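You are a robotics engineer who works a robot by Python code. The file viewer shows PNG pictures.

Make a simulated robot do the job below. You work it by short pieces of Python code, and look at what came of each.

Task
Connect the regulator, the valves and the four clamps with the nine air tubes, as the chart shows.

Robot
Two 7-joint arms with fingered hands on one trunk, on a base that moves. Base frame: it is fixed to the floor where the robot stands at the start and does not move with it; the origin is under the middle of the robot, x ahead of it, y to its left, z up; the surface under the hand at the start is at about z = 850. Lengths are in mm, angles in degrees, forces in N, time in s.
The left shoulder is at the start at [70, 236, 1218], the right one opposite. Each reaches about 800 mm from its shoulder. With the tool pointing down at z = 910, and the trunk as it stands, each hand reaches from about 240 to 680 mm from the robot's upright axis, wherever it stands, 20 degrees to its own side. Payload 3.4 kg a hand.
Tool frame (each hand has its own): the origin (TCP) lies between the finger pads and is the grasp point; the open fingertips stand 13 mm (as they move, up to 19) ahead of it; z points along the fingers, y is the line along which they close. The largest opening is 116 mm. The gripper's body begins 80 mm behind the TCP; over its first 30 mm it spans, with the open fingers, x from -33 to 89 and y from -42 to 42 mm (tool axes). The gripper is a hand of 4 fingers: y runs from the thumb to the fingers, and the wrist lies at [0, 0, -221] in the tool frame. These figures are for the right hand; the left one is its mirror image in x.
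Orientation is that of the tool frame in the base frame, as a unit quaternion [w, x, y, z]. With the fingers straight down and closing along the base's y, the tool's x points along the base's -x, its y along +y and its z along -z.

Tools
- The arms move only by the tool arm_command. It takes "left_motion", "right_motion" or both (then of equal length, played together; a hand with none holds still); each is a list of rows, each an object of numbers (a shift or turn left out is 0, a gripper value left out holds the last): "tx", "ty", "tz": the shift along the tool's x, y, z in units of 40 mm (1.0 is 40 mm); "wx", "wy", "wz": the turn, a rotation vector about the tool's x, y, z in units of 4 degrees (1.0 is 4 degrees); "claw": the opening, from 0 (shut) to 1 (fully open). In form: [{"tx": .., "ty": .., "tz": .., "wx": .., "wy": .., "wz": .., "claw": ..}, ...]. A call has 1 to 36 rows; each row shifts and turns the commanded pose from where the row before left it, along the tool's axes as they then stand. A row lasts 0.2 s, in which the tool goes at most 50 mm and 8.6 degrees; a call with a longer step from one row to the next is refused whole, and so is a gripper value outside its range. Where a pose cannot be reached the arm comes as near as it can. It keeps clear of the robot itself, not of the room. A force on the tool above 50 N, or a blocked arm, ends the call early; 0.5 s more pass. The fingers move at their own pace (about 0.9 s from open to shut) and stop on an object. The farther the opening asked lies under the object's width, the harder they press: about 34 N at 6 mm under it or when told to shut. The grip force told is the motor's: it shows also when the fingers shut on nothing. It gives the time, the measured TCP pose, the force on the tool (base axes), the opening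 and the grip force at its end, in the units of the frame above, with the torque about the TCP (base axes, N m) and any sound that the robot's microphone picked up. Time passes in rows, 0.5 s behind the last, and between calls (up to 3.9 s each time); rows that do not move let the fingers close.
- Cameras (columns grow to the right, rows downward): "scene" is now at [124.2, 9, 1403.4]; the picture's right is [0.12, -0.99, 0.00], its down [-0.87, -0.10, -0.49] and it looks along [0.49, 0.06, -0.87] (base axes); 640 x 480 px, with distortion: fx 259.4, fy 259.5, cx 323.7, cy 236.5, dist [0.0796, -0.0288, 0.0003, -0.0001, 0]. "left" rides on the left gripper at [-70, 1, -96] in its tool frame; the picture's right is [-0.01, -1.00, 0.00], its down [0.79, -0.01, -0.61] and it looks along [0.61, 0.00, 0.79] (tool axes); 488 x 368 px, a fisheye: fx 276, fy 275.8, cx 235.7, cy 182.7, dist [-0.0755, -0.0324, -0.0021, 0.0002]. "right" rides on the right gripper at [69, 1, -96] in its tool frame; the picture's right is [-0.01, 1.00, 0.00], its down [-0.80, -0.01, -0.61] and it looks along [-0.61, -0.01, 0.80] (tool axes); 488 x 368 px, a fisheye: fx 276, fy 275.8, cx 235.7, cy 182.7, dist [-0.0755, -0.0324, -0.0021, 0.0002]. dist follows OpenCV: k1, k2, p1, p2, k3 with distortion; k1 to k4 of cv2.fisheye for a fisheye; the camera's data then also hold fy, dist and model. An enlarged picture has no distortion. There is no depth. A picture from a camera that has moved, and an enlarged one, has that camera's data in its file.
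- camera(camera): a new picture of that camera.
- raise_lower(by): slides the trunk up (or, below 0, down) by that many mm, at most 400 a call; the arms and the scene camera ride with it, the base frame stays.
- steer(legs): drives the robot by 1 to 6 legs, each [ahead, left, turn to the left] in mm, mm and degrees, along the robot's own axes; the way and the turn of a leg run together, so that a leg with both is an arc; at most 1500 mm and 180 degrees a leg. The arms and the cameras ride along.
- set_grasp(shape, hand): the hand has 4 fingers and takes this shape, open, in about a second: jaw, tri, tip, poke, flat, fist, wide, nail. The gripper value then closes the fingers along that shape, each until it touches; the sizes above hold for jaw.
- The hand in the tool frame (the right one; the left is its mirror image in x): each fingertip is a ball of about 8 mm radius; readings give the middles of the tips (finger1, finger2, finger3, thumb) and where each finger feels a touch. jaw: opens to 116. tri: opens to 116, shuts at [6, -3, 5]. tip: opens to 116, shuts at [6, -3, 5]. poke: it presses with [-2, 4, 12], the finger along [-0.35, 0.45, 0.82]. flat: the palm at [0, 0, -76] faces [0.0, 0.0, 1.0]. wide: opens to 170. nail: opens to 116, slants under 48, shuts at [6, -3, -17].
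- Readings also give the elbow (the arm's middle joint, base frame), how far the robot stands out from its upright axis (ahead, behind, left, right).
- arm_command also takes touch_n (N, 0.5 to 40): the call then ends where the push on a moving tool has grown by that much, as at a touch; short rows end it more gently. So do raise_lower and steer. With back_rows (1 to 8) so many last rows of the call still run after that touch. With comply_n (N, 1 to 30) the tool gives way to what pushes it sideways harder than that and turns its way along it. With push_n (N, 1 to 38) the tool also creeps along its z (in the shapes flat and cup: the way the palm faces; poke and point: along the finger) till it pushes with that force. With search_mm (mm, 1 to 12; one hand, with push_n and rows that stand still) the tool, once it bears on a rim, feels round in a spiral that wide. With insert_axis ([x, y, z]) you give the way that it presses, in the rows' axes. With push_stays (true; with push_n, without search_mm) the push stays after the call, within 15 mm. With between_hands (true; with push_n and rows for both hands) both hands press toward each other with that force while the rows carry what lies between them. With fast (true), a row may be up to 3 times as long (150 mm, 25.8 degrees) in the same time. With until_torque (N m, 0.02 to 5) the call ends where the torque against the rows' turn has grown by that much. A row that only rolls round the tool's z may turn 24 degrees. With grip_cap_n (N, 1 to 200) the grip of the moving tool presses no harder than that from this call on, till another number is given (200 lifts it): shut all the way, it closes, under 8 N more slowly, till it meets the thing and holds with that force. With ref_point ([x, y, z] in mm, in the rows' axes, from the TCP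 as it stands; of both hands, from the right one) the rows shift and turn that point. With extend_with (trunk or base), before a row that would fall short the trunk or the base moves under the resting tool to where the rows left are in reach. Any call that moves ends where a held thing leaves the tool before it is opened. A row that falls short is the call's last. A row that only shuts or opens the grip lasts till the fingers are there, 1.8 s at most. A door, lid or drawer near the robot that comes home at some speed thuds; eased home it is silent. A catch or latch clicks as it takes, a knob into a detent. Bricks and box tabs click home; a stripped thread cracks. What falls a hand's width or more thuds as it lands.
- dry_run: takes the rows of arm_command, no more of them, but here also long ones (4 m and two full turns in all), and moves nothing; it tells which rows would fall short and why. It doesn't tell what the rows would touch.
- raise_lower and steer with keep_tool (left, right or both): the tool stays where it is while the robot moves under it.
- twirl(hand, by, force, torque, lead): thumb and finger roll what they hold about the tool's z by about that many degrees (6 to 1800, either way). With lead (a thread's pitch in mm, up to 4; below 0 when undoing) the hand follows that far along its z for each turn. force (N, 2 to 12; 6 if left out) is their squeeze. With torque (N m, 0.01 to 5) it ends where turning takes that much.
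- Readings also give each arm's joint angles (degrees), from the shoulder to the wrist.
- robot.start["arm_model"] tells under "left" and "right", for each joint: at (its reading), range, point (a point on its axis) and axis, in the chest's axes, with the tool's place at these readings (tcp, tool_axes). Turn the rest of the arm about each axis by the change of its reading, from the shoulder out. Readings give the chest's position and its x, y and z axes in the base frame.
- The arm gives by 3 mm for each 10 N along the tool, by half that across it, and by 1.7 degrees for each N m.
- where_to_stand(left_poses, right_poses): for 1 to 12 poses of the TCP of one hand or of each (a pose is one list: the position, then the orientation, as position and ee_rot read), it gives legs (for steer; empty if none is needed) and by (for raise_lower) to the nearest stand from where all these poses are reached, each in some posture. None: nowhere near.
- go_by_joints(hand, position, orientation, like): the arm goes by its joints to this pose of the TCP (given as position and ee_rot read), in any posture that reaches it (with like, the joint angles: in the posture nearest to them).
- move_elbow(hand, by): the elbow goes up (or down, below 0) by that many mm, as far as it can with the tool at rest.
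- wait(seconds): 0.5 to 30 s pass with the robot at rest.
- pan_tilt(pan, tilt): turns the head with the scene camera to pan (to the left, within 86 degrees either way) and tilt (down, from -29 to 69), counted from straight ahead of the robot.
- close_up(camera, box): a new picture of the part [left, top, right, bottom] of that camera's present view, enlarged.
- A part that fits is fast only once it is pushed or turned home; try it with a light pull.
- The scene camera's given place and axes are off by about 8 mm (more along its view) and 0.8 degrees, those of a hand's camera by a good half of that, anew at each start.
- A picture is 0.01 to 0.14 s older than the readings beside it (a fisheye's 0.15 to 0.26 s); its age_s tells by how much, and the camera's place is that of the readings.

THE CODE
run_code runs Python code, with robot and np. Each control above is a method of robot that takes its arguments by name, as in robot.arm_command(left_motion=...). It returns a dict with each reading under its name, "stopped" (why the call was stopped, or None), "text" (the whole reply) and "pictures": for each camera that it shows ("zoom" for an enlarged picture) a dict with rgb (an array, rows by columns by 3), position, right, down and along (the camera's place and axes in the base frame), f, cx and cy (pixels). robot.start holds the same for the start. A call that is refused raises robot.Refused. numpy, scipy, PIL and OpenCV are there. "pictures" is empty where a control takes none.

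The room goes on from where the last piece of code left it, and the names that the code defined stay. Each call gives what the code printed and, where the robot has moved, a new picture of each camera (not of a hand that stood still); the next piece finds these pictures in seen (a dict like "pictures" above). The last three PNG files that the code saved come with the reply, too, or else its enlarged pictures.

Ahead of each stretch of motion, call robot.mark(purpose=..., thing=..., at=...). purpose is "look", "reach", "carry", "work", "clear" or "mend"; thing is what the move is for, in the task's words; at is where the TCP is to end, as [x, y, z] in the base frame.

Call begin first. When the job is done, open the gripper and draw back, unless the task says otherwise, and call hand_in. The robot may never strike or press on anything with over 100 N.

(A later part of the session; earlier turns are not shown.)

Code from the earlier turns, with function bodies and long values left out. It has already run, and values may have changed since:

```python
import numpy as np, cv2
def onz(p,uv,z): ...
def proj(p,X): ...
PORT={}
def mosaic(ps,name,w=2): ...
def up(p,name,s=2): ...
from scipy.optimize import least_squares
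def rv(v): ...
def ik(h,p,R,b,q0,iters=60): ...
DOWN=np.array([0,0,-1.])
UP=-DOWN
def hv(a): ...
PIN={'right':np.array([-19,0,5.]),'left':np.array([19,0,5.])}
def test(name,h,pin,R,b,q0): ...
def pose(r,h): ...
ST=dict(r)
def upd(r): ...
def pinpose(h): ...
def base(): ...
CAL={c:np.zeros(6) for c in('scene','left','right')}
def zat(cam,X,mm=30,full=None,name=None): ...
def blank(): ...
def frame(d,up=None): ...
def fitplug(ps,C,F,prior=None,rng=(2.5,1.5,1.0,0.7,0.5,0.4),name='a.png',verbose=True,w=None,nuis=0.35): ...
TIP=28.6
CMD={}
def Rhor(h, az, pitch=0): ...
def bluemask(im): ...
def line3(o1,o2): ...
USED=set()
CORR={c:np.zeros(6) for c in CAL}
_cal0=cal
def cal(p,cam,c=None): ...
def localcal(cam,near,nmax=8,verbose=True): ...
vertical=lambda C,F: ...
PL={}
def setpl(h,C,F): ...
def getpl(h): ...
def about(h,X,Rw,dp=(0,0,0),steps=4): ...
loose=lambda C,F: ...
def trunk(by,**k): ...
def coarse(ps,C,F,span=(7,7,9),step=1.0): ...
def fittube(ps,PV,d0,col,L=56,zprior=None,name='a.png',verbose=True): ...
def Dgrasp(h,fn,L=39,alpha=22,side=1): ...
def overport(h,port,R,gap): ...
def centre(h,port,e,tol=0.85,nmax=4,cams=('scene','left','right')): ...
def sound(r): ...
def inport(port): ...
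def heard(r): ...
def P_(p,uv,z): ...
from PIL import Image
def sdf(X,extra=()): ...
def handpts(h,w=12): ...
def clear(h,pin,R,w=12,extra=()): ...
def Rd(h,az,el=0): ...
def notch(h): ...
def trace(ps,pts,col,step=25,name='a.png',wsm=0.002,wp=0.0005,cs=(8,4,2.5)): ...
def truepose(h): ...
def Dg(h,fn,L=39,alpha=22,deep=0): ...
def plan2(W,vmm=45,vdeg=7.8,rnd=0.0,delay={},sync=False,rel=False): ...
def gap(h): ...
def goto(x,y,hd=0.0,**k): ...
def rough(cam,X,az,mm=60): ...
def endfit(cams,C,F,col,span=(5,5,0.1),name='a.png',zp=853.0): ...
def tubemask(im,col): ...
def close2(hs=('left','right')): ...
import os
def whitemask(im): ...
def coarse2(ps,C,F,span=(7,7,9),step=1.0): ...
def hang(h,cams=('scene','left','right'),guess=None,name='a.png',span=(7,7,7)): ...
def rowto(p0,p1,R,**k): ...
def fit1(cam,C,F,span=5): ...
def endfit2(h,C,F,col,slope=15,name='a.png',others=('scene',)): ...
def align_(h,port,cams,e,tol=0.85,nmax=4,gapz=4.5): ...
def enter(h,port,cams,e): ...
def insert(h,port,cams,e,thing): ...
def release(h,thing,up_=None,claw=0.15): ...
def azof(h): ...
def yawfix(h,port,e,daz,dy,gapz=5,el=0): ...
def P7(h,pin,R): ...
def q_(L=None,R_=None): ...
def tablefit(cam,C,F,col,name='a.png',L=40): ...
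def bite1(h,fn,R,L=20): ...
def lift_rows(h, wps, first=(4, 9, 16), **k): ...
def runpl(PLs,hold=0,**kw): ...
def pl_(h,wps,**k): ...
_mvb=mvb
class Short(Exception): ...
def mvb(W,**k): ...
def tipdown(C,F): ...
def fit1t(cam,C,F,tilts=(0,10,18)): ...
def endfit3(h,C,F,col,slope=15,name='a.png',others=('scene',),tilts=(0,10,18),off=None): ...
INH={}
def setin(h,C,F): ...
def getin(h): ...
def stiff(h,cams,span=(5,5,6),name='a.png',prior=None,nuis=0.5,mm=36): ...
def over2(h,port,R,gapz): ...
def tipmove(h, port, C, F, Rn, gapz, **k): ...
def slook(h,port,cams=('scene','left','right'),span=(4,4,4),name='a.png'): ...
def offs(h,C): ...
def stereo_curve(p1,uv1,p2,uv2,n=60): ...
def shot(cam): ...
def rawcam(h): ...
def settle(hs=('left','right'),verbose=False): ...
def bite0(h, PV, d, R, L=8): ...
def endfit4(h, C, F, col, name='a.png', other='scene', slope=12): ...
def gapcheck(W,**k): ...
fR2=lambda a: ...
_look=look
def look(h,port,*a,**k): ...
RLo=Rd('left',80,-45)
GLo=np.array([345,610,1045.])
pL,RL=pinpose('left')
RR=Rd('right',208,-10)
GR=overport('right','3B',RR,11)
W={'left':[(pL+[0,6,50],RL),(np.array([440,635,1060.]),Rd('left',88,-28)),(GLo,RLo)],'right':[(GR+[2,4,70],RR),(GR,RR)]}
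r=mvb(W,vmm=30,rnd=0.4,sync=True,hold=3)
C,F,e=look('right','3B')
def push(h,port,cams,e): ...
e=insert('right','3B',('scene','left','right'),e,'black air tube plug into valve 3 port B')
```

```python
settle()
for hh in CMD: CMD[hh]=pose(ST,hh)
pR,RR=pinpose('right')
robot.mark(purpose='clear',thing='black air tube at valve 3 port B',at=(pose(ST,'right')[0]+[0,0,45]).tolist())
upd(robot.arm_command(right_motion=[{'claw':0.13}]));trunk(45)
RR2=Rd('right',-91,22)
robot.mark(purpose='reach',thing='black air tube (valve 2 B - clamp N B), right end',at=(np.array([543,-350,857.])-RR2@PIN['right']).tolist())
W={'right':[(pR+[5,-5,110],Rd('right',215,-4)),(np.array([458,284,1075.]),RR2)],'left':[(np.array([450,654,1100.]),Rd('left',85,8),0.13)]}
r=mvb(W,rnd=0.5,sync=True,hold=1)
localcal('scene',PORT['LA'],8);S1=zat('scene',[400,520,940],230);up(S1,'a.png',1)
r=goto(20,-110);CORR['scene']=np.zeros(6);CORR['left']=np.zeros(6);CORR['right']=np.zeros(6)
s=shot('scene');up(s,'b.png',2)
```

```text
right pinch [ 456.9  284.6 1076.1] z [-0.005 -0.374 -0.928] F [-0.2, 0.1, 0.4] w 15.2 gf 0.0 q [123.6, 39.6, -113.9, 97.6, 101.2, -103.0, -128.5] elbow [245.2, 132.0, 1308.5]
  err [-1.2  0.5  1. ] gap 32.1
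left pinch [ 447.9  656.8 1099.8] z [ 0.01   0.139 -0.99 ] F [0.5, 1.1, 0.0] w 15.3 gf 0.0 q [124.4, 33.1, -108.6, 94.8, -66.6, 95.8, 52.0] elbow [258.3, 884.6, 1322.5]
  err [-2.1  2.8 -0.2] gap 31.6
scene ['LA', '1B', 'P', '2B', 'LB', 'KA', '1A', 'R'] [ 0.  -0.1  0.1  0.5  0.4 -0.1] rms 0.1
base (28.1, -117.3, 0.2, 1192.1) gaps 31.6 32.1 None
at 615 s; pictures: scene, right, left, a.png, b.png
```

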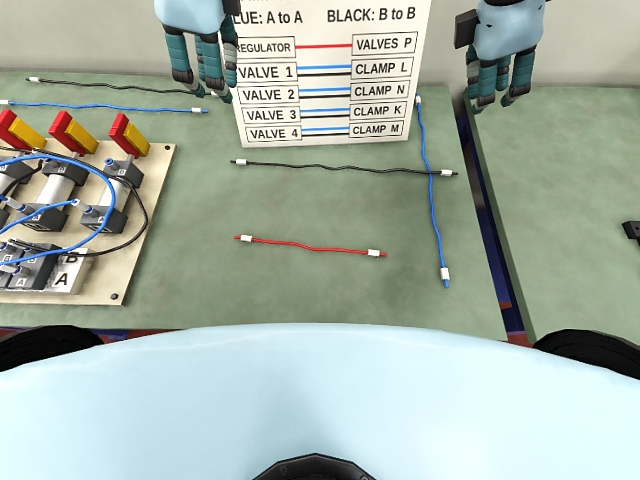

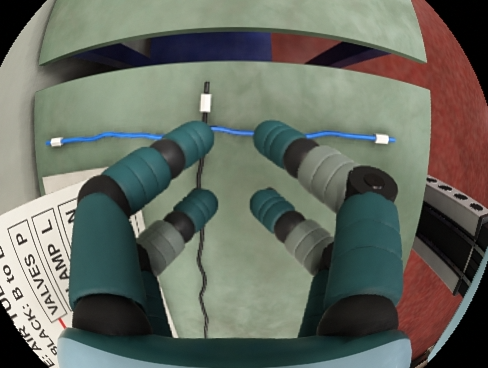

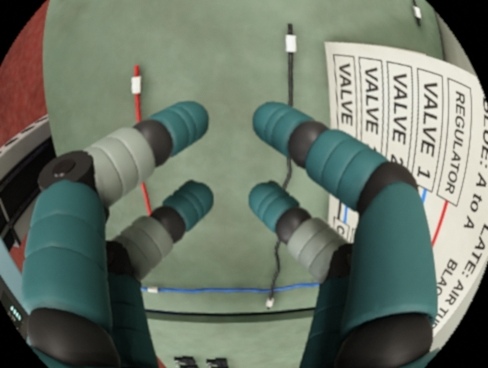

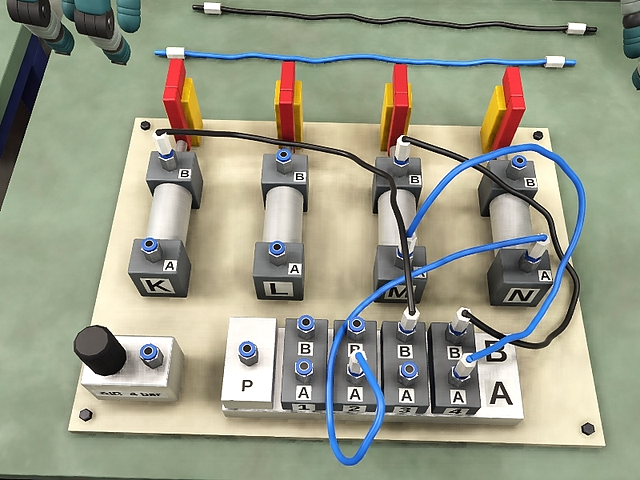

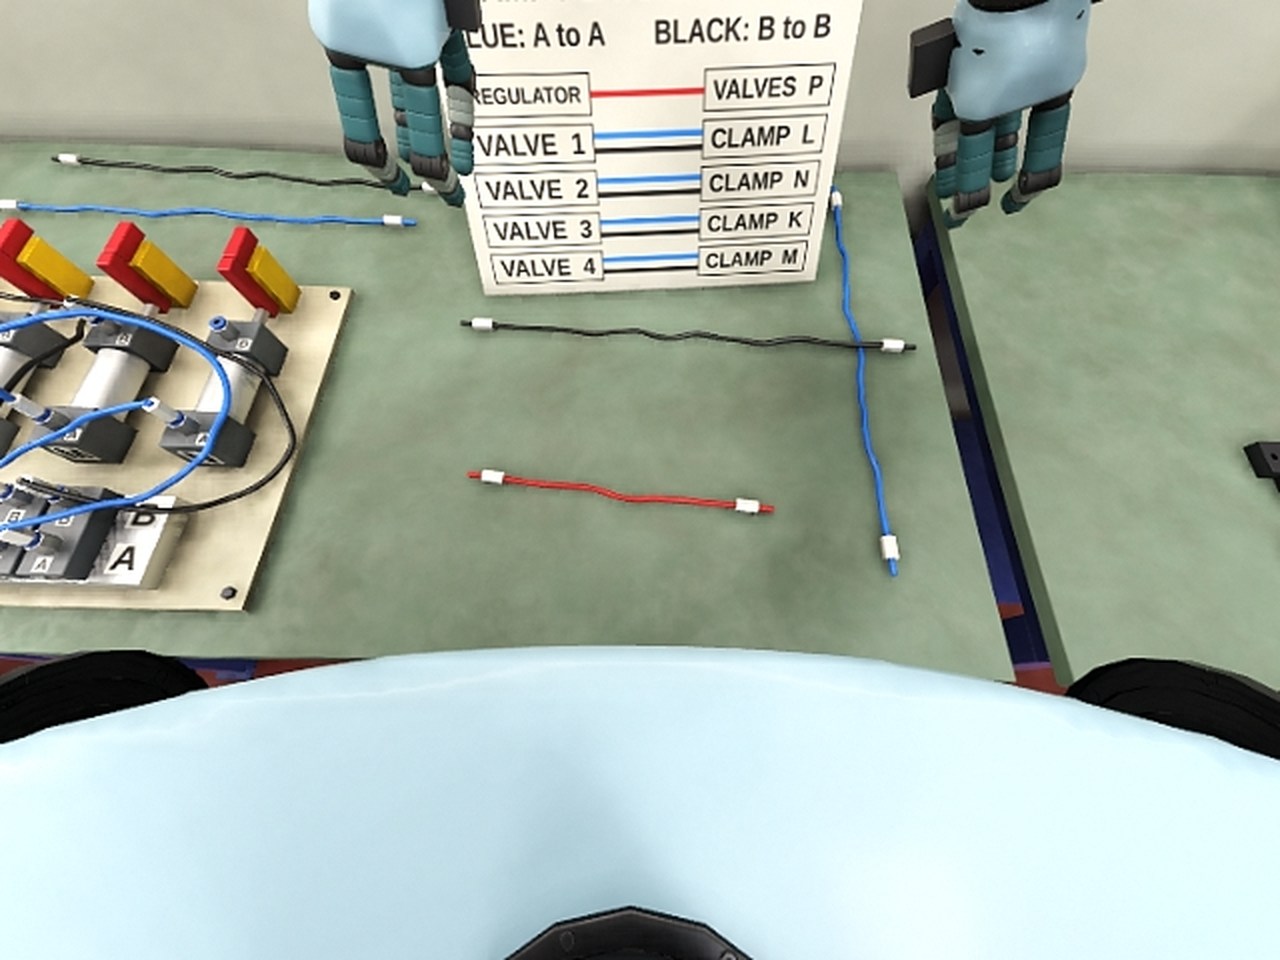

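```python
settle()
print('chart foot',onz(s,[(484/2,295/2),(816/2,281/2)],849.3).round(),'table edge',onz(s,[(935/2,330/2),(1000/2,610/2)],849.3).round())
CR,FR=rough('scene',onz(s,(893/2,346/2),856),-90,40);CL,FL=rough('scene',onz(s,(482/2,324/2),856),90,40);print(CR,FR[:,2],CL,FL[:,2])
SA=zat('scene',CR+[0,30,0],55);SB=zat('scene',CR+[0,-8,0],34);up(SA,'b.png',1)
RR=Rd('right',-91,24);GR=CR-55*FR[:,2];GR[2]=857
b=base();test('bite','right',GR,RR,b,ST['right_joint angles']);test('high','right',(470,-345,1120),Rd('right',-100,40),b,ST['right_joint angles']);test('L','left',(545,-10,862),Rd('left',80,15),b,ST['left_joint angles'])
```

```text
chart foot [[ 618.   88.  849.]
 [ 647. -339.  849.]] table edge [[ 568. -474.  849.]
 [ 232. -462.  849.]]
[ 540.95019875 -415.13512258  856.        ] [-0.08987377 -0.99595316  0.        ] [567.86006232  81.26826237 856.        ] [0.07634869 0.99708118 0.        ]
bite           e=0.000 [  99   30 -125   84   87  -81 -125] elbow [ 344. -470. 1215.] wrist [ 543. -286. 1075.]
high           e=0.000 [ 134   24 -124   95  111 -113 -118] elbow [ 295. -444. 1359.] wrist [ 489. -215. 1309.]
L              e=0.001 [  99   15 -122   79  -85   75   52] elbow [ 364.  166. 1219.] wrist [ 533.  -52. 1090.]
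at 615 s; pictures: b.png
```

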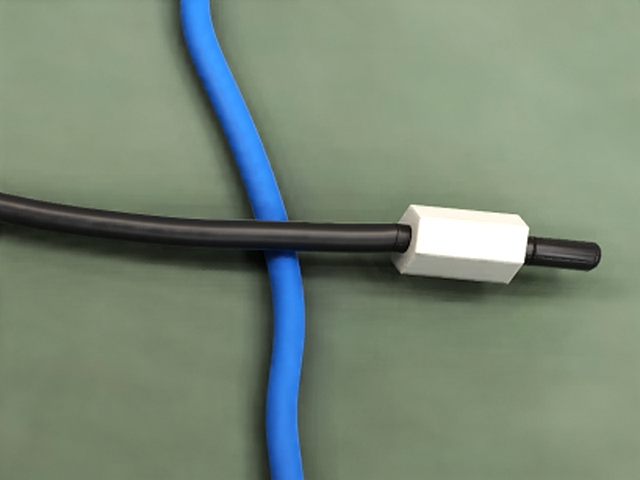

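```python
RR=Rd('right',-95,24)
for hh in CMD: CMD[hh]=pose(ST,hh)
r=mvb({'right':[(GR+[0,20,90],RR),(GR-RR[:,2]*28,RR)],'left':[(np.array([535,20,1010.]),Rd('left',82,8))]},rnd=0.5,sync=True,hold=3);settle()
def endfit5(h,C,F,col,Sp,St,name='a.png',slope=0,z0=857.5,t=3,L=56):
    # as endfit4, with scene pictures Sp (plug), St (tube) taken before the hand came
    az=np.degrees(np.arctan2(F[1,2],F[0,2]));F1=frame(hv(az)*np.cos(np.radians(t))+DOWN*np.sin(np.radians(t)));C1=C.copy();C1[2]=z0
    ph=zat(h,C1+F1[:,2]*8,34);C1,F1=coarse2([ph],C1,F1,(6,7,0.1));po={k:v for k,v in Sp.items() if k!='G'};C2=coarse([po],C1,F1,(6,6,0.1));po['position']=po['position']+(C1-C2)
    C,F=fitplug([ph,po],C1,F1,prior=tipdown,nuis=1.5,name='t.png',rng=(2.5,1.5,1,0.7,0.5,0.4),verbose=False);d=F[:,2].copy();i1=np.array(Image.open('t.png'))
    C,F=fitplug([ph],C,F,prior=lambda C,F:np.r_[tipdown(C,F),(F[2,2]-d[2])/0.003],nuis=0.05,name='t.png',rng=(1.5,1,0.7,0.5,0.4),verbose=False);d=F[:,2].copy()
    Co,_=fitplug([po],C,F,prior=lambda C_,F_:np.r_[(C_[2]-C[2])/0.05,(F_[:,2]-d)/0.003],nuis=0.05,name='t.png',rng=(2,1.5,1,0.7,0.5,0.4),verbose=False)
    o=(C1-C2)+(C-Co);PV=C-14*d;print('tilt',np.degrees(np.arcsin(-d[2])).round(1),'pivot',PV.round(1),'offset',o.round(1))
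    dd=-d*[1,1,0];dd/=np.linalg.norm(dd);d0=dd*np.cos(np.radians(slope))+UP*np.sin(np.radians(slope));q=dict(St);q['position']=q['position']+o
    fn=fittube([zat(h,PV+d0*25,48),q],PV,d0,col,L=L,name='t.png');i2=np.array(Image.open('t.png'));os.remove('t.png')
    H=max(i1.shape[0],i2.shape[0]);im=np.hstack([np.pad(i,((0,H-i.shape[0]),(0,0),(0,0))) for i in(i1,i2)]);Image.fromarray(cv2.resize(im,None,fx=0.7,fy=0.7,interpolation=cv2.INTER_AREA)).save(name)
    return C,F,fn
CR,FR,fR=endfit5('right',CR,FR,'black',SB,SA);print(fR(41))
```

```text
right pinch [ 545.  -352.1  881.9] z [-0.036 -0.408 -0.912] F [0.2, 0.0, 0.1] w 15.2 gf 0.1 q [100.7, 28.5, -122.3, 82.6, 89.7, -84.6, -123.1] elbow [342.7, -462.6, 1222.4]
  err [-1.8 -3.  -0.6] gap 32.1
left pinch [ 534.9   21.5 1010.7] z [ 0.018  0.143 -0.99 ] F [0.2, 0.2, 0.4] w 15.3 gf 0.0 q [113.6, 29.7, -112.9, 88.4, -75.0, 86.5, 45.7] elbow [329.9, 229.2, 1283.3]
  err [-0.1  1.4  0.7] gap 31.6
tilt 1.1 pivot [ 539.4 -396.9  856.3] offset [-2.   2.6  0.1]
tube [[539.4, -396.9, 856.3], [541.0, -378.1, 854.5], [542.8, -359.2, 853.2], [544.5, -343.3, 852.7]] cost -4.63
[ 543.12264096 -356.2566063   853.09085952]
at 617 s; pictures: scene, right, left, a.png
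```

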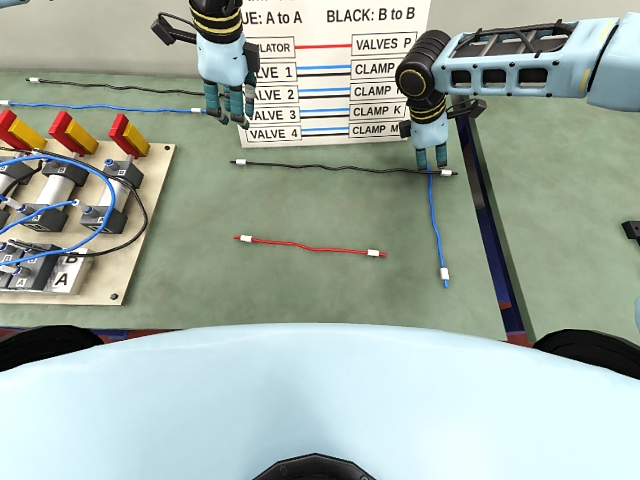

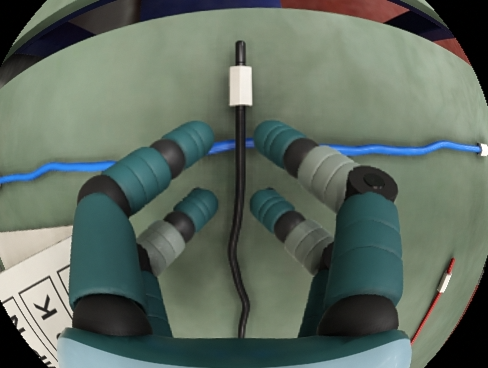

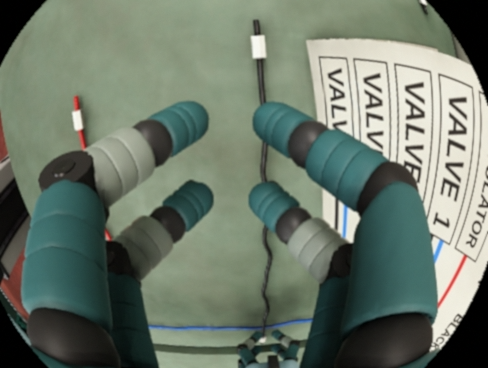

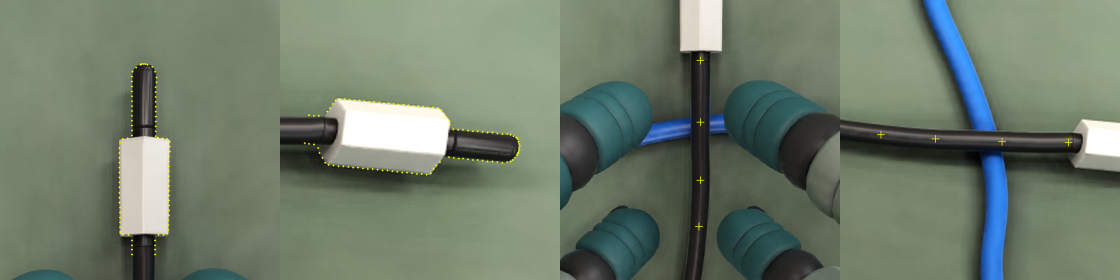

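```python
RR=Rd('right',-95,28)
pR=bite0('right',fR(41),FR[:,2],RR,L=0)
r=mvb({'right':[(pR+[0,0,25],RR)]},vmm=10,hold=2);settle()
mosaic([zat('right',pR+[0,-15,25],50),zat('scene',pR+[0,-15,20],60)],'a.png',2);print(ST['right_fingertips'])
```

```text
right pinch [ 541.3 -356.7  856.4] z [-0.045 -0.464 -0.885] F [0.1, -0.4, 1.2] w 15.2 gf 0.0 q [97.6, 25.9, -123.9, 80.5, 87.3, -84.6, -120.8] elbow [345.2, -457.0, 1213.9]
  err [-1.7  1.1  1.5] gap 32.1
bite gap 18.9 [-0.9, -0.5, 8.8] tips [[ 550.8 -356.2  859.9]
 [ 532.  -354.7  860. ]] target [ 543.1 -356.3  853.1]
right pinch [ 542.6 -358.6  879.8] z [-0.045 -0.472 -0.881] F [0.3, 1.0, -0.9] w 0.1 gf 5.4 q [100.1, 27.0, -122.8, 82.1, 88.1, -87.4, -121.5] elbow [345.7, -456.6, 1221.1]
  err [ 1.1 -2.1 -3.5] gap 18.9
[[19.1, 8.5, 6.8], [-18.9, 9.6, 7.1], [-19.2, -9.3, 7.1], [17.8, -3.3, 5.7]]
at 622 s; pictures: scene, right, a.png
```

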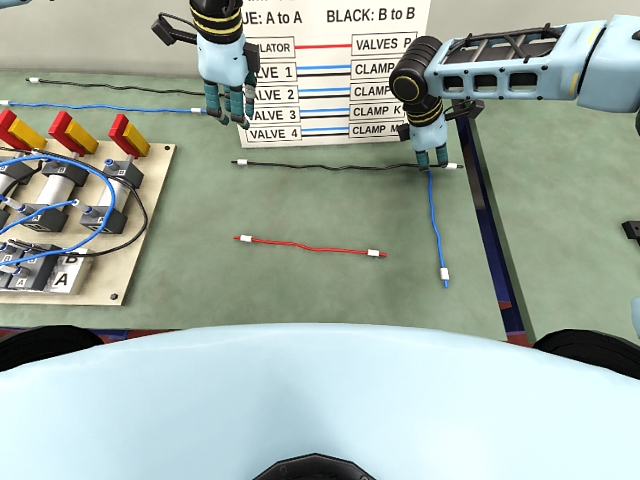

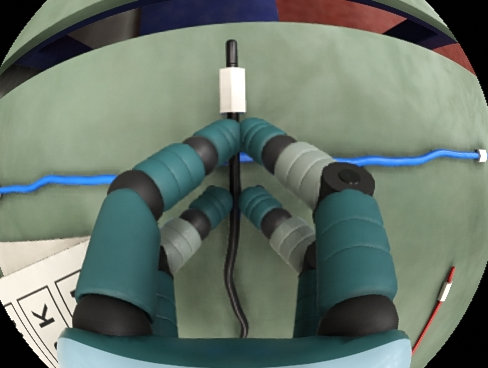

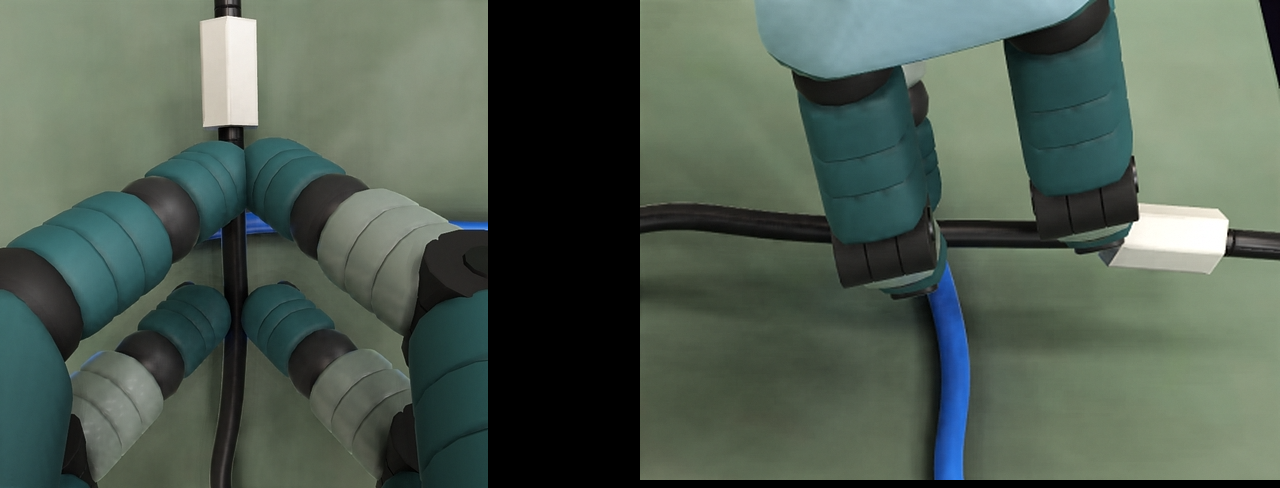

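```python
CMD['right']=pose(ST,'right');CMD['left']=pose(ST,'left')
GRh=np.array([470,-310,1122.]);RRh=Rd('right',-103,32)
robot.mark(purpose='carry',thing='black air tube, right end raised so the left end can be gripped',at=(GRh-RRh@PIN['right']).tolist())
r=runpl({'right':pl_('right',[(np.array([510,-345,985.]),Rd('right',-98,30)),(GRh,RRh)],vmm=24,rnd=0.5),'left':pl_('left',[(np.array([548,-30,945.]),Rd('left',80,8))],vmm=9)},hold=3,grip_cap_n=10)
settle()
CL,FL=rough('left',(558,15),82,55);CL,FL,fL=endfit4('left',CL,FL,'black')
GL,RL,azl,ell=Dg('left',fL,41,24,3);print(GL,azl,ell,clear('left',GL,RL,15))
```

```text
right pinch [ 467.9 -311.9 1121.4] z [-0.116 -0.522 -0.845] F [0.8, 0.0, -1.3] w 0.1 gf 10.1 q [133.1, 23.3, -120.7, 92.3, 116.3, -110.2, -114.0] elbow [294.4, -440.2, 1358.8]
  gap 17.4
left pinch [549.8 -28.3 946.7] z [ 0.023  0.137 -0.99 ] F [0.6, -0.9, -0.2] w 15.3 gf 0.0 q [105.2, 19.8, -113.9, 80.5, -78.0, 80.2, 46.6] elbow [352.3, 185.3, 1252.2]
  gap 31.6
tilt 13.6 pivot [555.7  -3.  861.9] offset [-0.4 -1.3  0.1]
tube [[554.9, -2.9, 861.4], [547.0, -19.2, 867.1], [540.4, -35.6, 874.0], [535.9, -49.3, 880.8]] cost -3.65
[539.52597214 -37.95285773 872.21994083] 66.32561425277578 4.305309740061965 (np.float64(242.51071123613121), np.float64(18.908653555525234))
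at 629 s; pictures: scene, right, left, a.png
```

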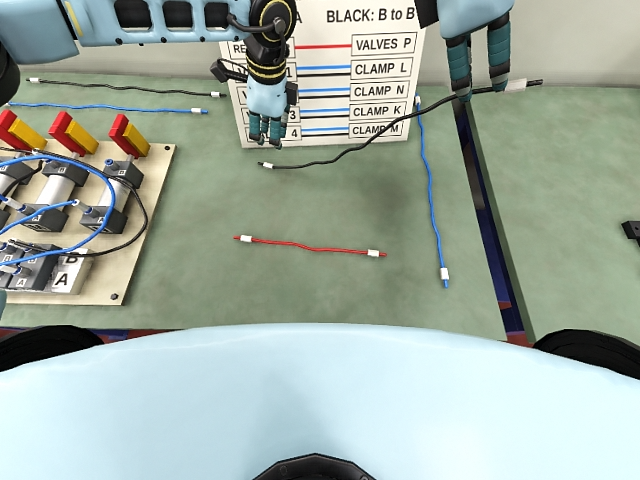

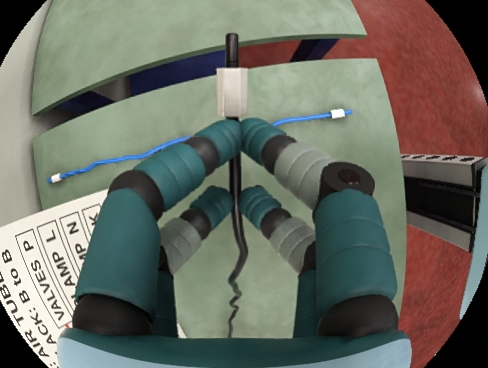

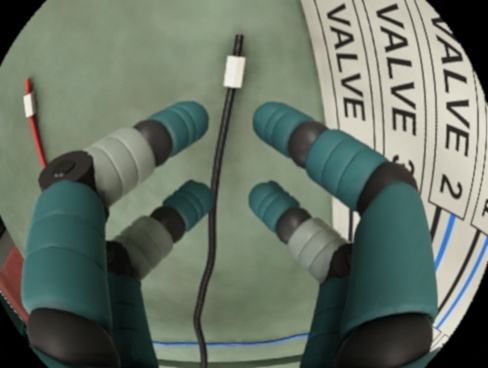

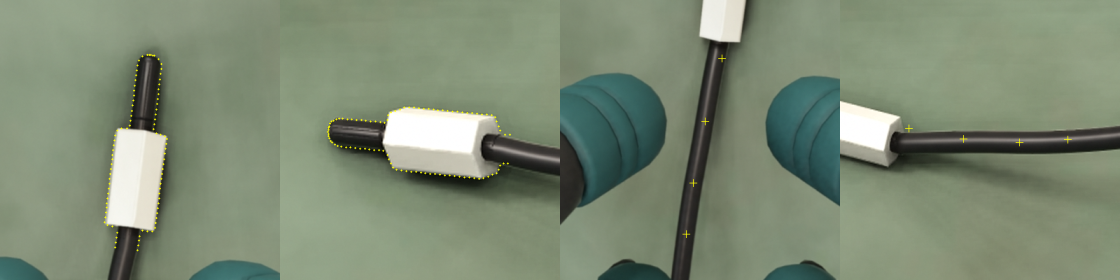

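```python
CL,FL=rough('left',(558,12),70,55);CL,FL,fL=endfit4('left',CL,FL,'black',slope=16)
GL,RL,azl,ell=Dg('left',fL,41,24,3);print(GL,azl,ell,clear('left',GL,RL,15))
```

```text
tilt 1.5 pivot [ 5.540e+02 -5.000e-01  8.565e+02] offset [ 0.3 -0.9  0.1]
tube [[554.2, -0.5, 856.8], [548.6, -16.4, 865.6], [542.8, -32.6, 873.6], [537.8, -46.4, 879.8]] cost -4.31
[541.83795392 -35.27345732 871.84043293] 70.49517216290819 -2.164234865857047 (np.float64(224.5646984456743), np.float64(17.102546057212862))
at 634 s; pictures: a.png
```

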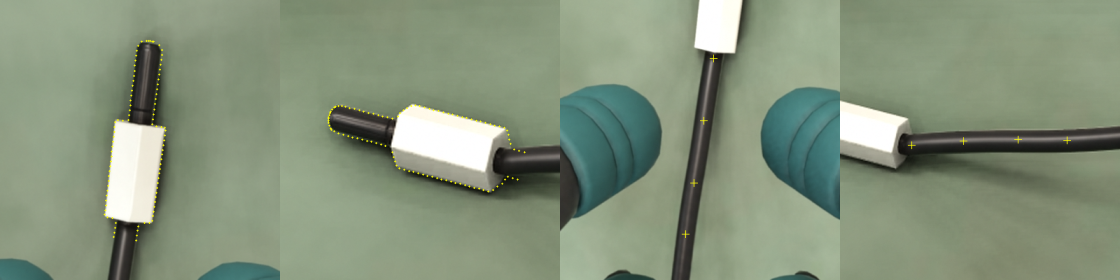

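```python
GL,RL,azl,ell=Dg('left',fL,40.5,26,3)
robot.mark(purpose='reach',thing='black air tube, left end',at=(GL-RL@PIN['left']).tolist())
r=mvb({'left':[(GL-RL[:,2]*22,RL),(GL,RL)]},vmm=20,rel=True,rnd=0.3,hold=1)
close2(('left',));settle()
for hh in CMD: CMD[hh]=pose(ST,hh)
pL,_=pinpose('left');print(gap('right'))
if gap('left')>16.5:
    robot.mark(purpose='carry',thing='black air tube to clamp N port B and valve 2 port B',at=(PORT['NB']+[0,0,70]).tolist())
    W={'left':[(pL+[-2,-2,28],RL),(np.array([490,-10,1020.]),Rd('left',80,0)),(np.array([470,20,1125.]),Rd('left',92,4))],'right':[(np.array([490,-310,1125.]),Rd('right',-88,5))]}
    gapcheck(W,vmm=28,rnd=0.4,sync=True);r=mvb(W,vmm=28,rnd=0.4,sync=True,hold=3);settle()
    PL['left']=(np.array([-21.,0,16]),frame(DOWN));hang('left',cams=('scene','left'),span=(5,5,6),name='b.png')
    up(zat('scene',pinpose('right')[0]+[0,-30,-10],70),'a.png',1)
```

```text
left pinch [543.9 -34.7 872.5] z [-0.   -0.01 -1.  ] F [0.3, -0.4, -0.1] w 15.3 gf 0.0 q [95.3, 23.0, -113.9, 79.6, -80.6, 69.0, 34.5] elbow [352.8, 198.6, 1205.5]
  err [1.9 0.1 0.7] gap 31.6
left gap 18.7 [[-18.6, 7.6, 5.9], [18.8, 9.3, 7.0], [19.7, -9.4, 7.2], [-19.5, -5.1, 6.1]] [-0.1, 0.6, 0.8]
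17.4
grip-grip [368, 352, 341, 332, 325, 319, 317, 317, 319, 324, 328, 330]
wrist-wrist [293, 285, 282, 281, 282, 286, 292, 299, 307, 318, 328, 332]
left pinch [ 468.5   21.1 1124.9] z [-0.008  0.078 -0.997] F [0.1, 0.8, 0.5] w 0.0 gf 12.9 q [126.3, 38.0, -105.1, 98.6, -63.2, 97.9, 59.4] elbow [285.6, 266.0, 1321.2]
  err [-1.4  1.   0.1] gap 17.7
right pinch [ 489.6 -311.4 1124.8] z [ 0.003 -0.083 -0.997] F [-0.3, 0.8, 0.7] w 0.1 gf 10.0 q [131.4, 42.5, -113.9, 96.4, 116.3, -96.2, -134.2] elbow [262.7, -521.5, 1326.4]
  err [-0.3 -1.5 -0.2] gap 17.4
plug [ 468.05   61.27 1108.71] d [-0.009  0.003 -1.   ] az 160.2 pts [183, 50] inl 0.91 nuis [[-0.6, 0.2], [0.2, 0.5]]
pivot in hand [-22.9  -0.5  12.7]
at 641 s; pictures: scene, right, left, b.png, a.png
```

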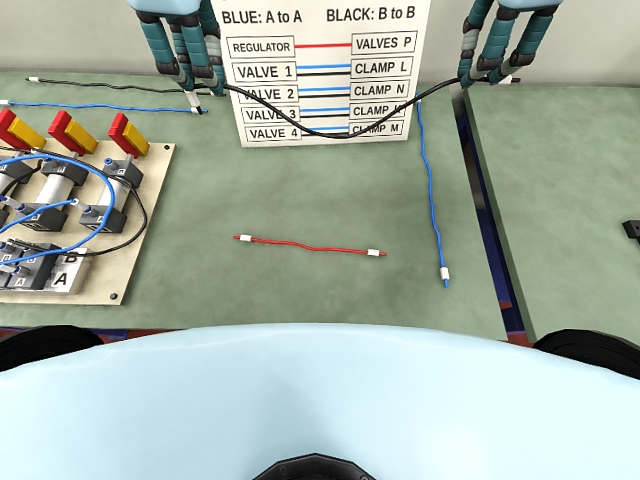

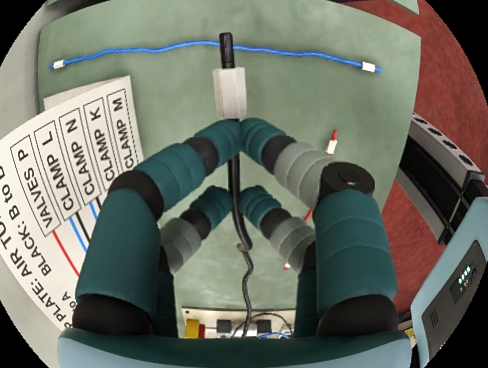

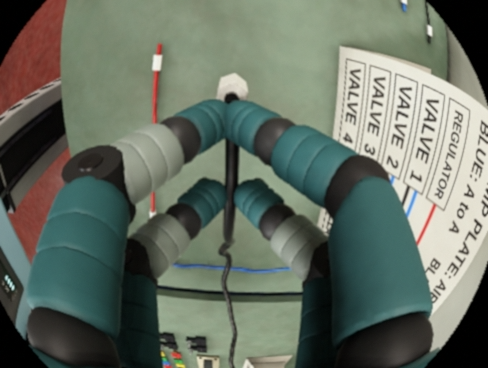

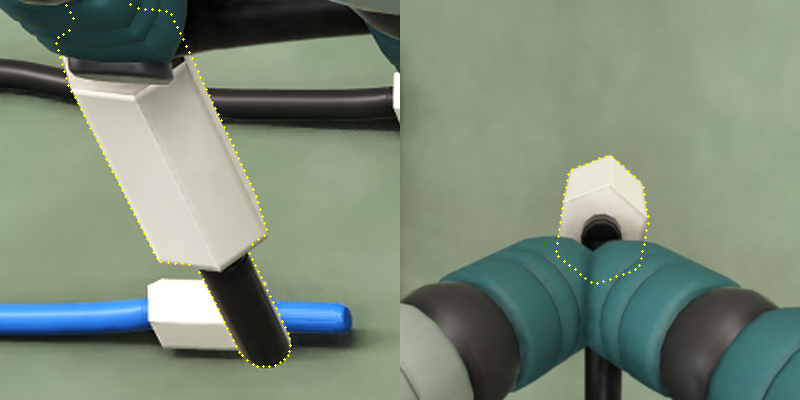

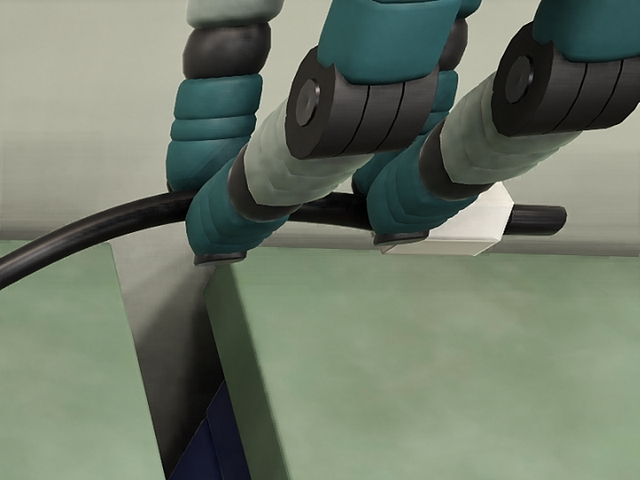

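```python
INH['right']=(np.array([35.,0,16]),frame(np.array([1,0,0.17])));C,F=stiff('right',('scene','right'))
for b in ((-20,400,0,1215.),(-40,430,0,1215.)):
  for az in (-100,-80):
    q=ST['right_joint angles']
    for el in (-10,-30,-50,-70):
        R=Rd('right',az,el);G=over2('right','NB',R,22);qq,err,P=ik('right',G-R@PIN['right'],R,b,q);q=qq
    print(b,az,round(err,3),q.round().astype(int),P[3].round(),P[5].round(),clear('right',G-[0,0,40],R,0,extra=('NB',)))
  R=Rd('left',120,-10);test('2B','left',overport('left','2B',R,11),R,b,ST['left_joint angles'])
print(clear('left',overport('left','2B',R,11)-[0,0,33],R,0,extra=('2B',)))
```

```text
plug [ 492.89 -364.91 1116.54] d [ 0.107 -0.991 -0.08 ] az -83.8 pts [157, 130] inl 0.86 nuis [[0.9, 0.3], [-0.4, 0.7]]
pivot in hand [20.  -0.1 18.1] alpha 9.4 side -4.1
(-20, 400, 0, 1215.0) -100 0.0 [  63   57  -77   96  144  -43 -170] [ 203.  -52. 1144.] [ 457.  110. 1094.] (np.float64(27.53709677027681), np.float64(73.93497712010003))
(-20, 400, 0, 1215.0) -80 0.0 [  49   35  -43   72  121  -82 -170] [ 238.   22. 1076.] [ 530.  109. 1094.] (np.float64(14.725366642497955), np.float64(73.93497712010003))
2B             e=0.001 [ 118   38 -116  132  -83   61  118] elbow [ 256.  786. 1313.] wrist [ 303.  501. 1215.]
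(-40, 430, 0, 1215.0) -100 0.0 [  57   56  -67   88  141  -51 -170] [ 182.  -17. 1130.] [ 457.  110. 1094.] (np.float64(27.53709677027681), np.float64(73.93497712010003))
(-40, 430, 0, 1215.0) -80 0.002 [  45   23  -19   62  101  -99 -170] [ 228.   97. 1054.] [ 530.  109. 1094.] (np.float64(14.725366642497955), np.float64(73.93497712010003))
2B             e=0.001 [ 117   31 -115  124  -81   60  118] elbow [ 253.  784. 1317.] wrist [ 303.  501. 1215.]
(np.float64(0.05017653037332437), np.float64(87.70988028020486))
at 641 s; pictures: a.png
```

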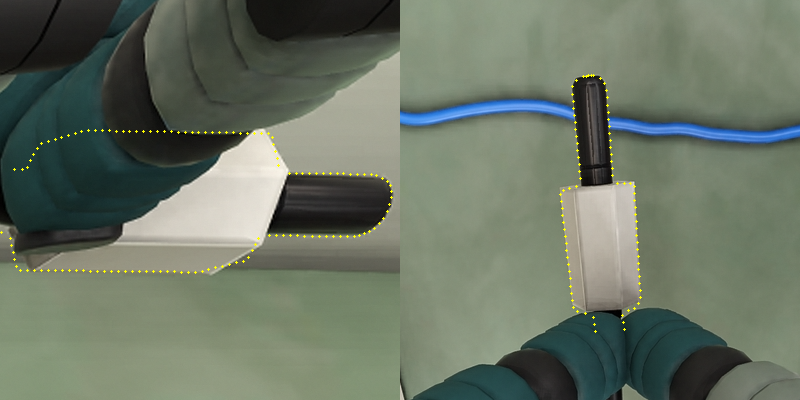

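```python
trunk(22);r=goto(-20,395)
RR=Rd('right',-105,-70);GR=over2('right','NB',RR,24)
robot.mark(purpose='carry',thing='black air tube plug to clamp N port B',at=(GR-RR@PIN['right']).tolist())
W={'right':[(np.array([480,255,1125.]),Rd('right',-105,-35)),(GR+[0,0,35],RR),(GR,RR)],'left':[(np.array([395,590,1125.]),Rd('left',108,-12))]}
gapcheck(W,vmm=30,rnd=0.4,sync=True);_mvb(W,vmm=30,rnd=0.4,sync=True,dryrun=True)
for az in (105,115,125,135,145):
    R=Rd('left',az,-10);print(az,np.round(clear('left',overport('left','2B',R,11)-[0,0,33],R,0,extra=('2B',)),1))
```

```text
base (-22.8, 403.9, -0.3, 1211.6) gaps 17.7 17.4 None
grip-grip [331, 329, 326, 323, 321, 319, 315, 307, 298, 291, 284, 283, 290, 294]
wrist-wrist [350, 377, 404, 429, 454, 477, 497, 515, 531, 547, 563, 578, 591, 596]
14 rows
every row is in reach
left fingertips at the last pose, as now bent (base frame): [[377.0, 623.0, 1120.0], [386.0, 587.0, 1127.0], [403.0, 592.0, 1127.0], [387.0, 626.0, 1121.0]]
right fingertips at the last pose, as now bent (base frame): [[490.0, 318.0, 999.0], [492.0, 330.0, 1035.0], [509.0, 326.0, 1035.0], [500.0, 315.0, 1000.0]]
105 [-2.6 87.7]
115 [-2.  87.7]
125 [ 2.9 87.7]
135 [ 8.5 87.7]
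145 [13.9 87.7]
at 646 s; pictures: scene, right, left
```

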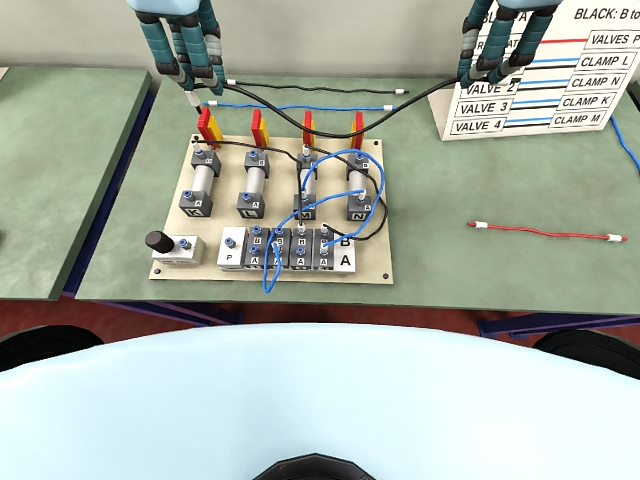

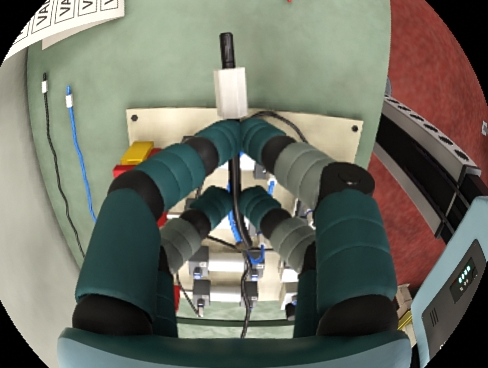

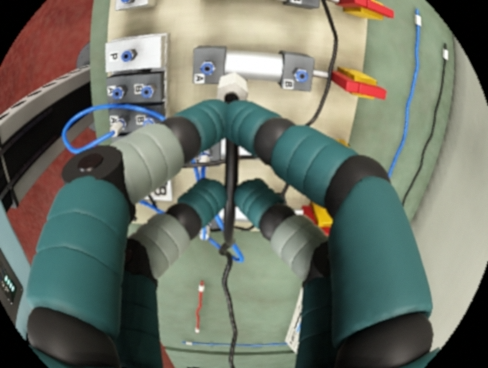

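```python
r=mvb(W,vmm=30,rnd=0.4,sync=True,hold=3);settle()
C,F,e=slook('right','NB',cams=('scene','right'),span=(7,7,7))
up(zat('scene',[440,400,980],200),'b.png',1)
```

```text
right pinch [ 501.   330.6 1035. ] z [ 0.247  0.906 -0.343] F [-0.3, 0.1, 0.6] w 0.1 gf 9.8 q [69.2, 60.3, -84.5, 100.6, 147.1, -34.3, -169.0] elbow [193.8, -57.9, 1157.8]
  err [ 0.3 -0.2  0.2] gap 17.4
left pinch [ 396.2  587.3 1126.4] z [ 0.061 -0.201 -0.978] F [0.0, 0.0, 0.3] w 0.0 gf 12.1 q [127.4, 64.2, -106.7, 117.2, -63.9, 86.9, 71.0] elbow [169.2, 873.7, 1292.6]
  err [ 1.2 -2.7  1.3] gap 17.7
right no collars
tip-port [-1.9  -1.11 24.24] dir [-0.034 -0.207 -0.978] tilt 12.1 axis at mouth [-2.76 -6.24] | pivot in hand [20.4 -1.1 17.8] alpha 8.0
at 655 s; pictures: scene, right, left, a.png, b.png
```

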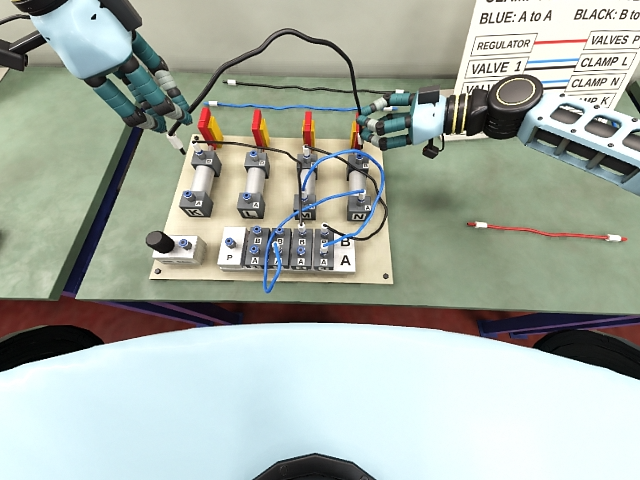

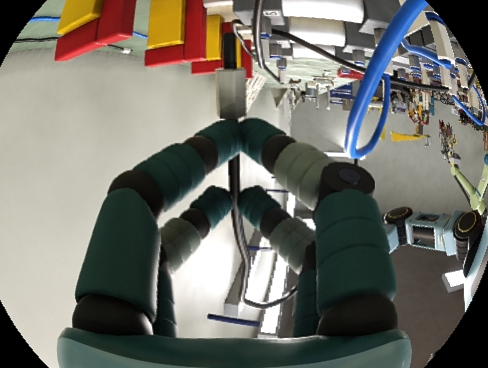

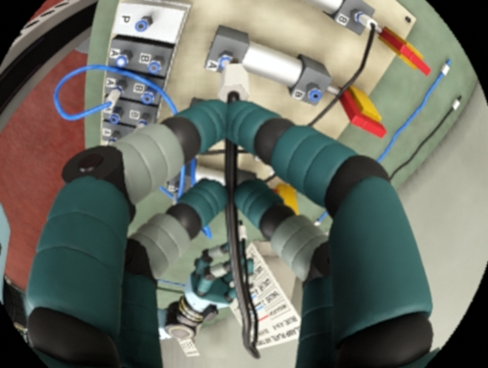

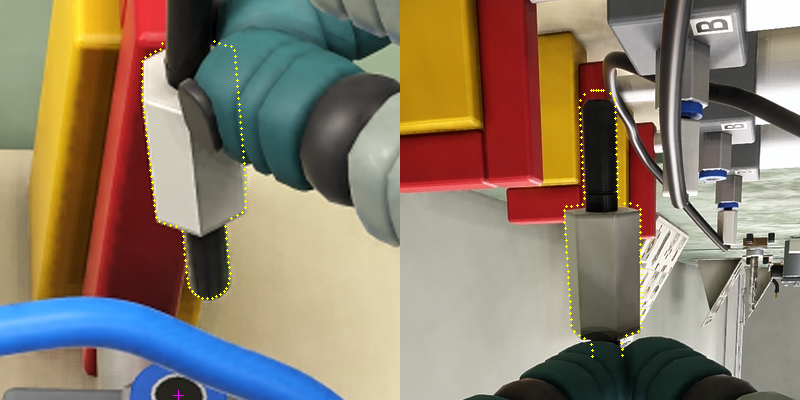

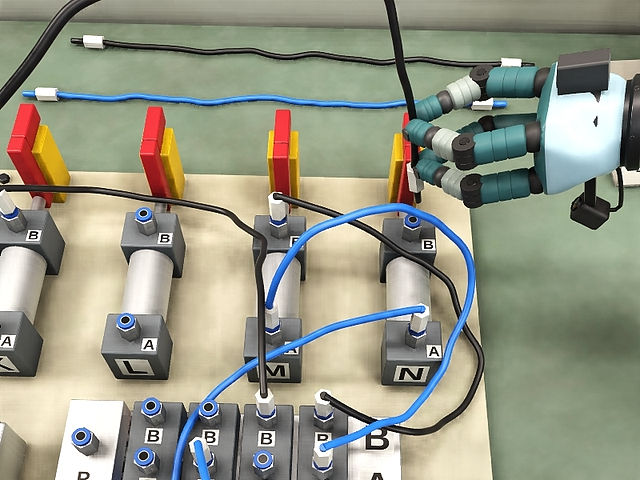

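```python
p0,R0=pose(ST,'right');want=DOWN*np.cos(np.radians(3))+hv(-105)*np.sin(np.radians(3))
ax=np.cross(F[:,2],want);Rn=rv(ax/np.linalg.norm(ax)*np.arcsin(np.linalg.norm(ax)))@R0
print(clear('right',over2('right','NB',Rn,-17),Rn,0,extra=('NB',)))
robot.mark(purpose='work',thing='black air tube plug into clamp N port B',at=(p0-[0,0,40]).tolist())
tipmove('right','NB',C,F,Rn,5,vmm=20);settle()
C,F,e=slook('right','NB',cams=('scene','right'))
mosaic([zat('right',PORT['NB']+[0,0,6],22),zat('scene',PORT['NB']+[0,0,6],22)],'b.png',2)
```

```text
(np.float64(31.973102203861508), np.float64(55.84482633783807))
right pinch [ 501.5  319.1 1015.7] z [ 0.244  0.951 -0.19 ] F [-1.2, 0.0, 0.4] w 0.1 gf 10.7 q [36.0, 52.3, -48.9, 93.9, 138.0, -45.0, -173.0] elbow [170.5, -35.3, 1076.4]
  err [ 1.1  0.1 -1.4] gap 17.4
right no collars
tip-port [ 2.89 -0.97  3.21] dir [ 0.024 -0.067 -0.997] tilt 4.1 axis at mouth [ 2.96 -1.18] | pivot in hand [23.9 -1.1 15.6] alpha 7.6
at 662 s; pictures: scene, right, a.png, b.png
```

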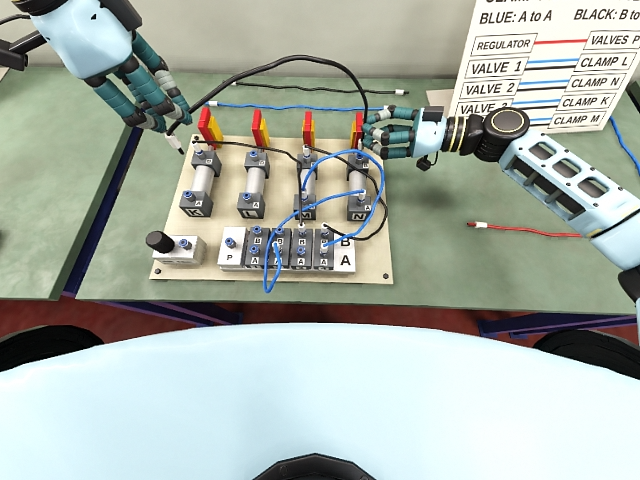

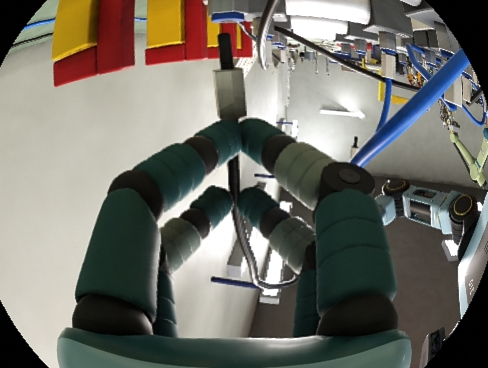

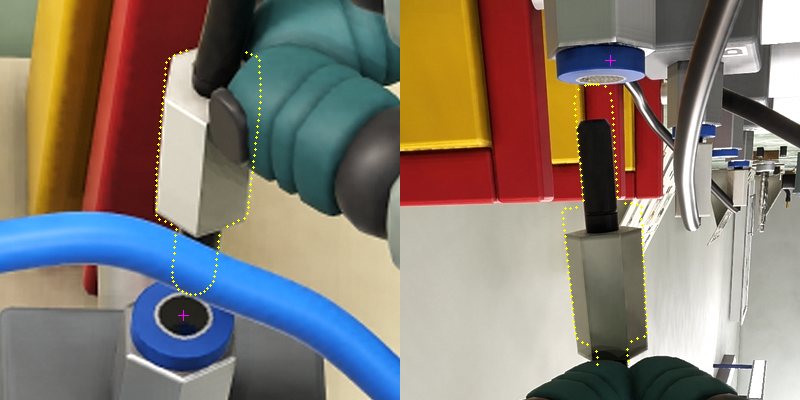

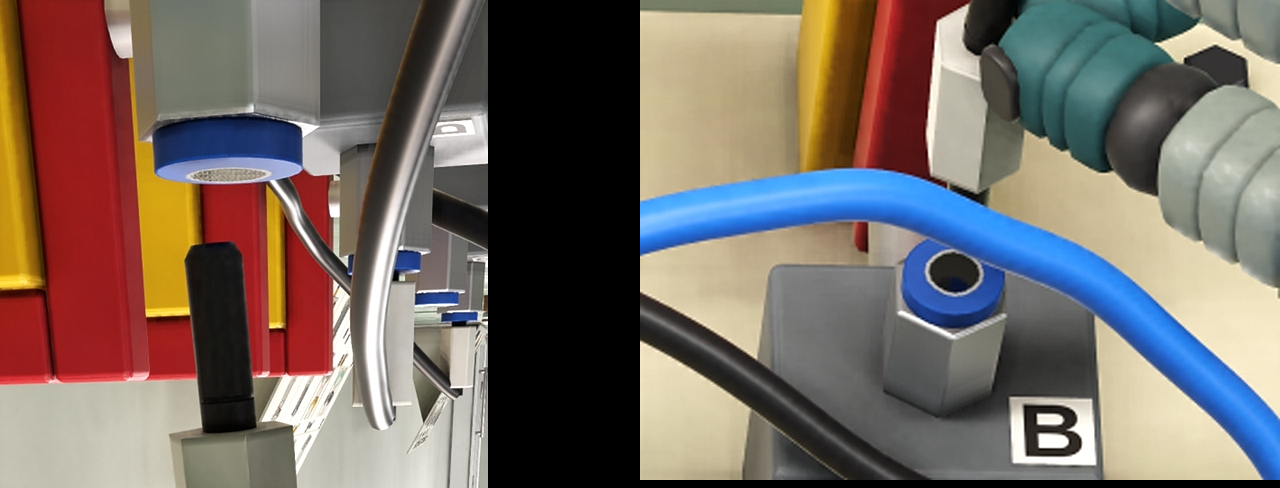

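```python
def collarhull(p,P,rc=7.6,hc=4.2):
    a=np.linspace(0,2*np.pi,60);c=np.c_[np.cos(a),np.sin(a),0*a]*rc
    return cv2.convexHull(proj(p,np.vstack([P+c,P+c-[0,0,hc]])).astype(np.float32))[:,0]
def collarshift(p,P,span=5,rc=7.6):
    im=p['rgb'].astype(np.float32);bl=np.clip((im[...,2]-np.maximum(im[...,0],im[...,1]))/35,0,1);pxmm=p['f']/((P-p['position'])@p['along'])
    H=collarhull(p,P,rc);m=np.zeros(bl.shape,np.uint8);cv2.fillConvexPoly(m,np.round(H*16).astype(np.int32),1,shift=4)
    k=int(round(1.1*pxmm))*2+1;K=cv2.getStructuringElement(cv2.MORPH_ELLIPSE,(k,k));ins=m-cv2.erode(m,K);out=cv2.dilate(m,K)-m
    n=int(span*pxmm);B=np.pad(bl,n);T=(ins/ins.sum()-out/out.sum()).astype(np.float32)
    S=cv2.GaussianBlur(cv2.matchTemplate(B,T,cv2.TM_CCORR),(0,0),0.15*pxmm);v,u=np.unravel_index(S.argmax(),S.shape);return np.array([u-n,v-n],float),S.max(),H
def gcal(cam,port,name=None,rc=7.6):
    CORR[cam]=np.zeros(6);P=PORT[port];p=zat(cam,P,22)
    if p is None: print(cam,'port not in view');return
    sh,sc,H=collarshift(p,P,rc=rc);uv=proj(p,P)+sh
    def f(x):
        q=_cal0({**p,**p['raw']},cam,CAL[cam]+x);return np.r_[x/[.8,.8,.8,2.5,2.5,2.5],(proj(q,P)-uv)*np.linalg.norm(P-q['position'])/q['f']/0.03]
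    CORR[cam]=least_squares(f,np.zeros(6)).x;print(cam,'collar shift px',sh,'score',round(float(sc),2),CORR[cam].round(1))
    if name: im=p['rgb'].copy();cv2.polylines(im,[np.round(H+sh).astype(np.int32)],True,(255,255,0),1);Image.fromarray(im).save(name)
    return sc
print([(rc,round(float(collarshift(zat('right',PORT['NB'],22),PORT['NB'],rc=rc)[1]),2)) for rc in (6.6,7,7.3,7.6,8)])
gcal('right','NB','b.png')
```

```text
[(6.6, 0.47), (7, 0.43), (7.3, 0.37), (7.6, 0.34), (8, 0.3)]
right collar shift px [-5. 52.] score 0.33 [ 0.5 -3.  -2.   4.2  0.4  0.4]
at 667 s; pictures: b.png
```

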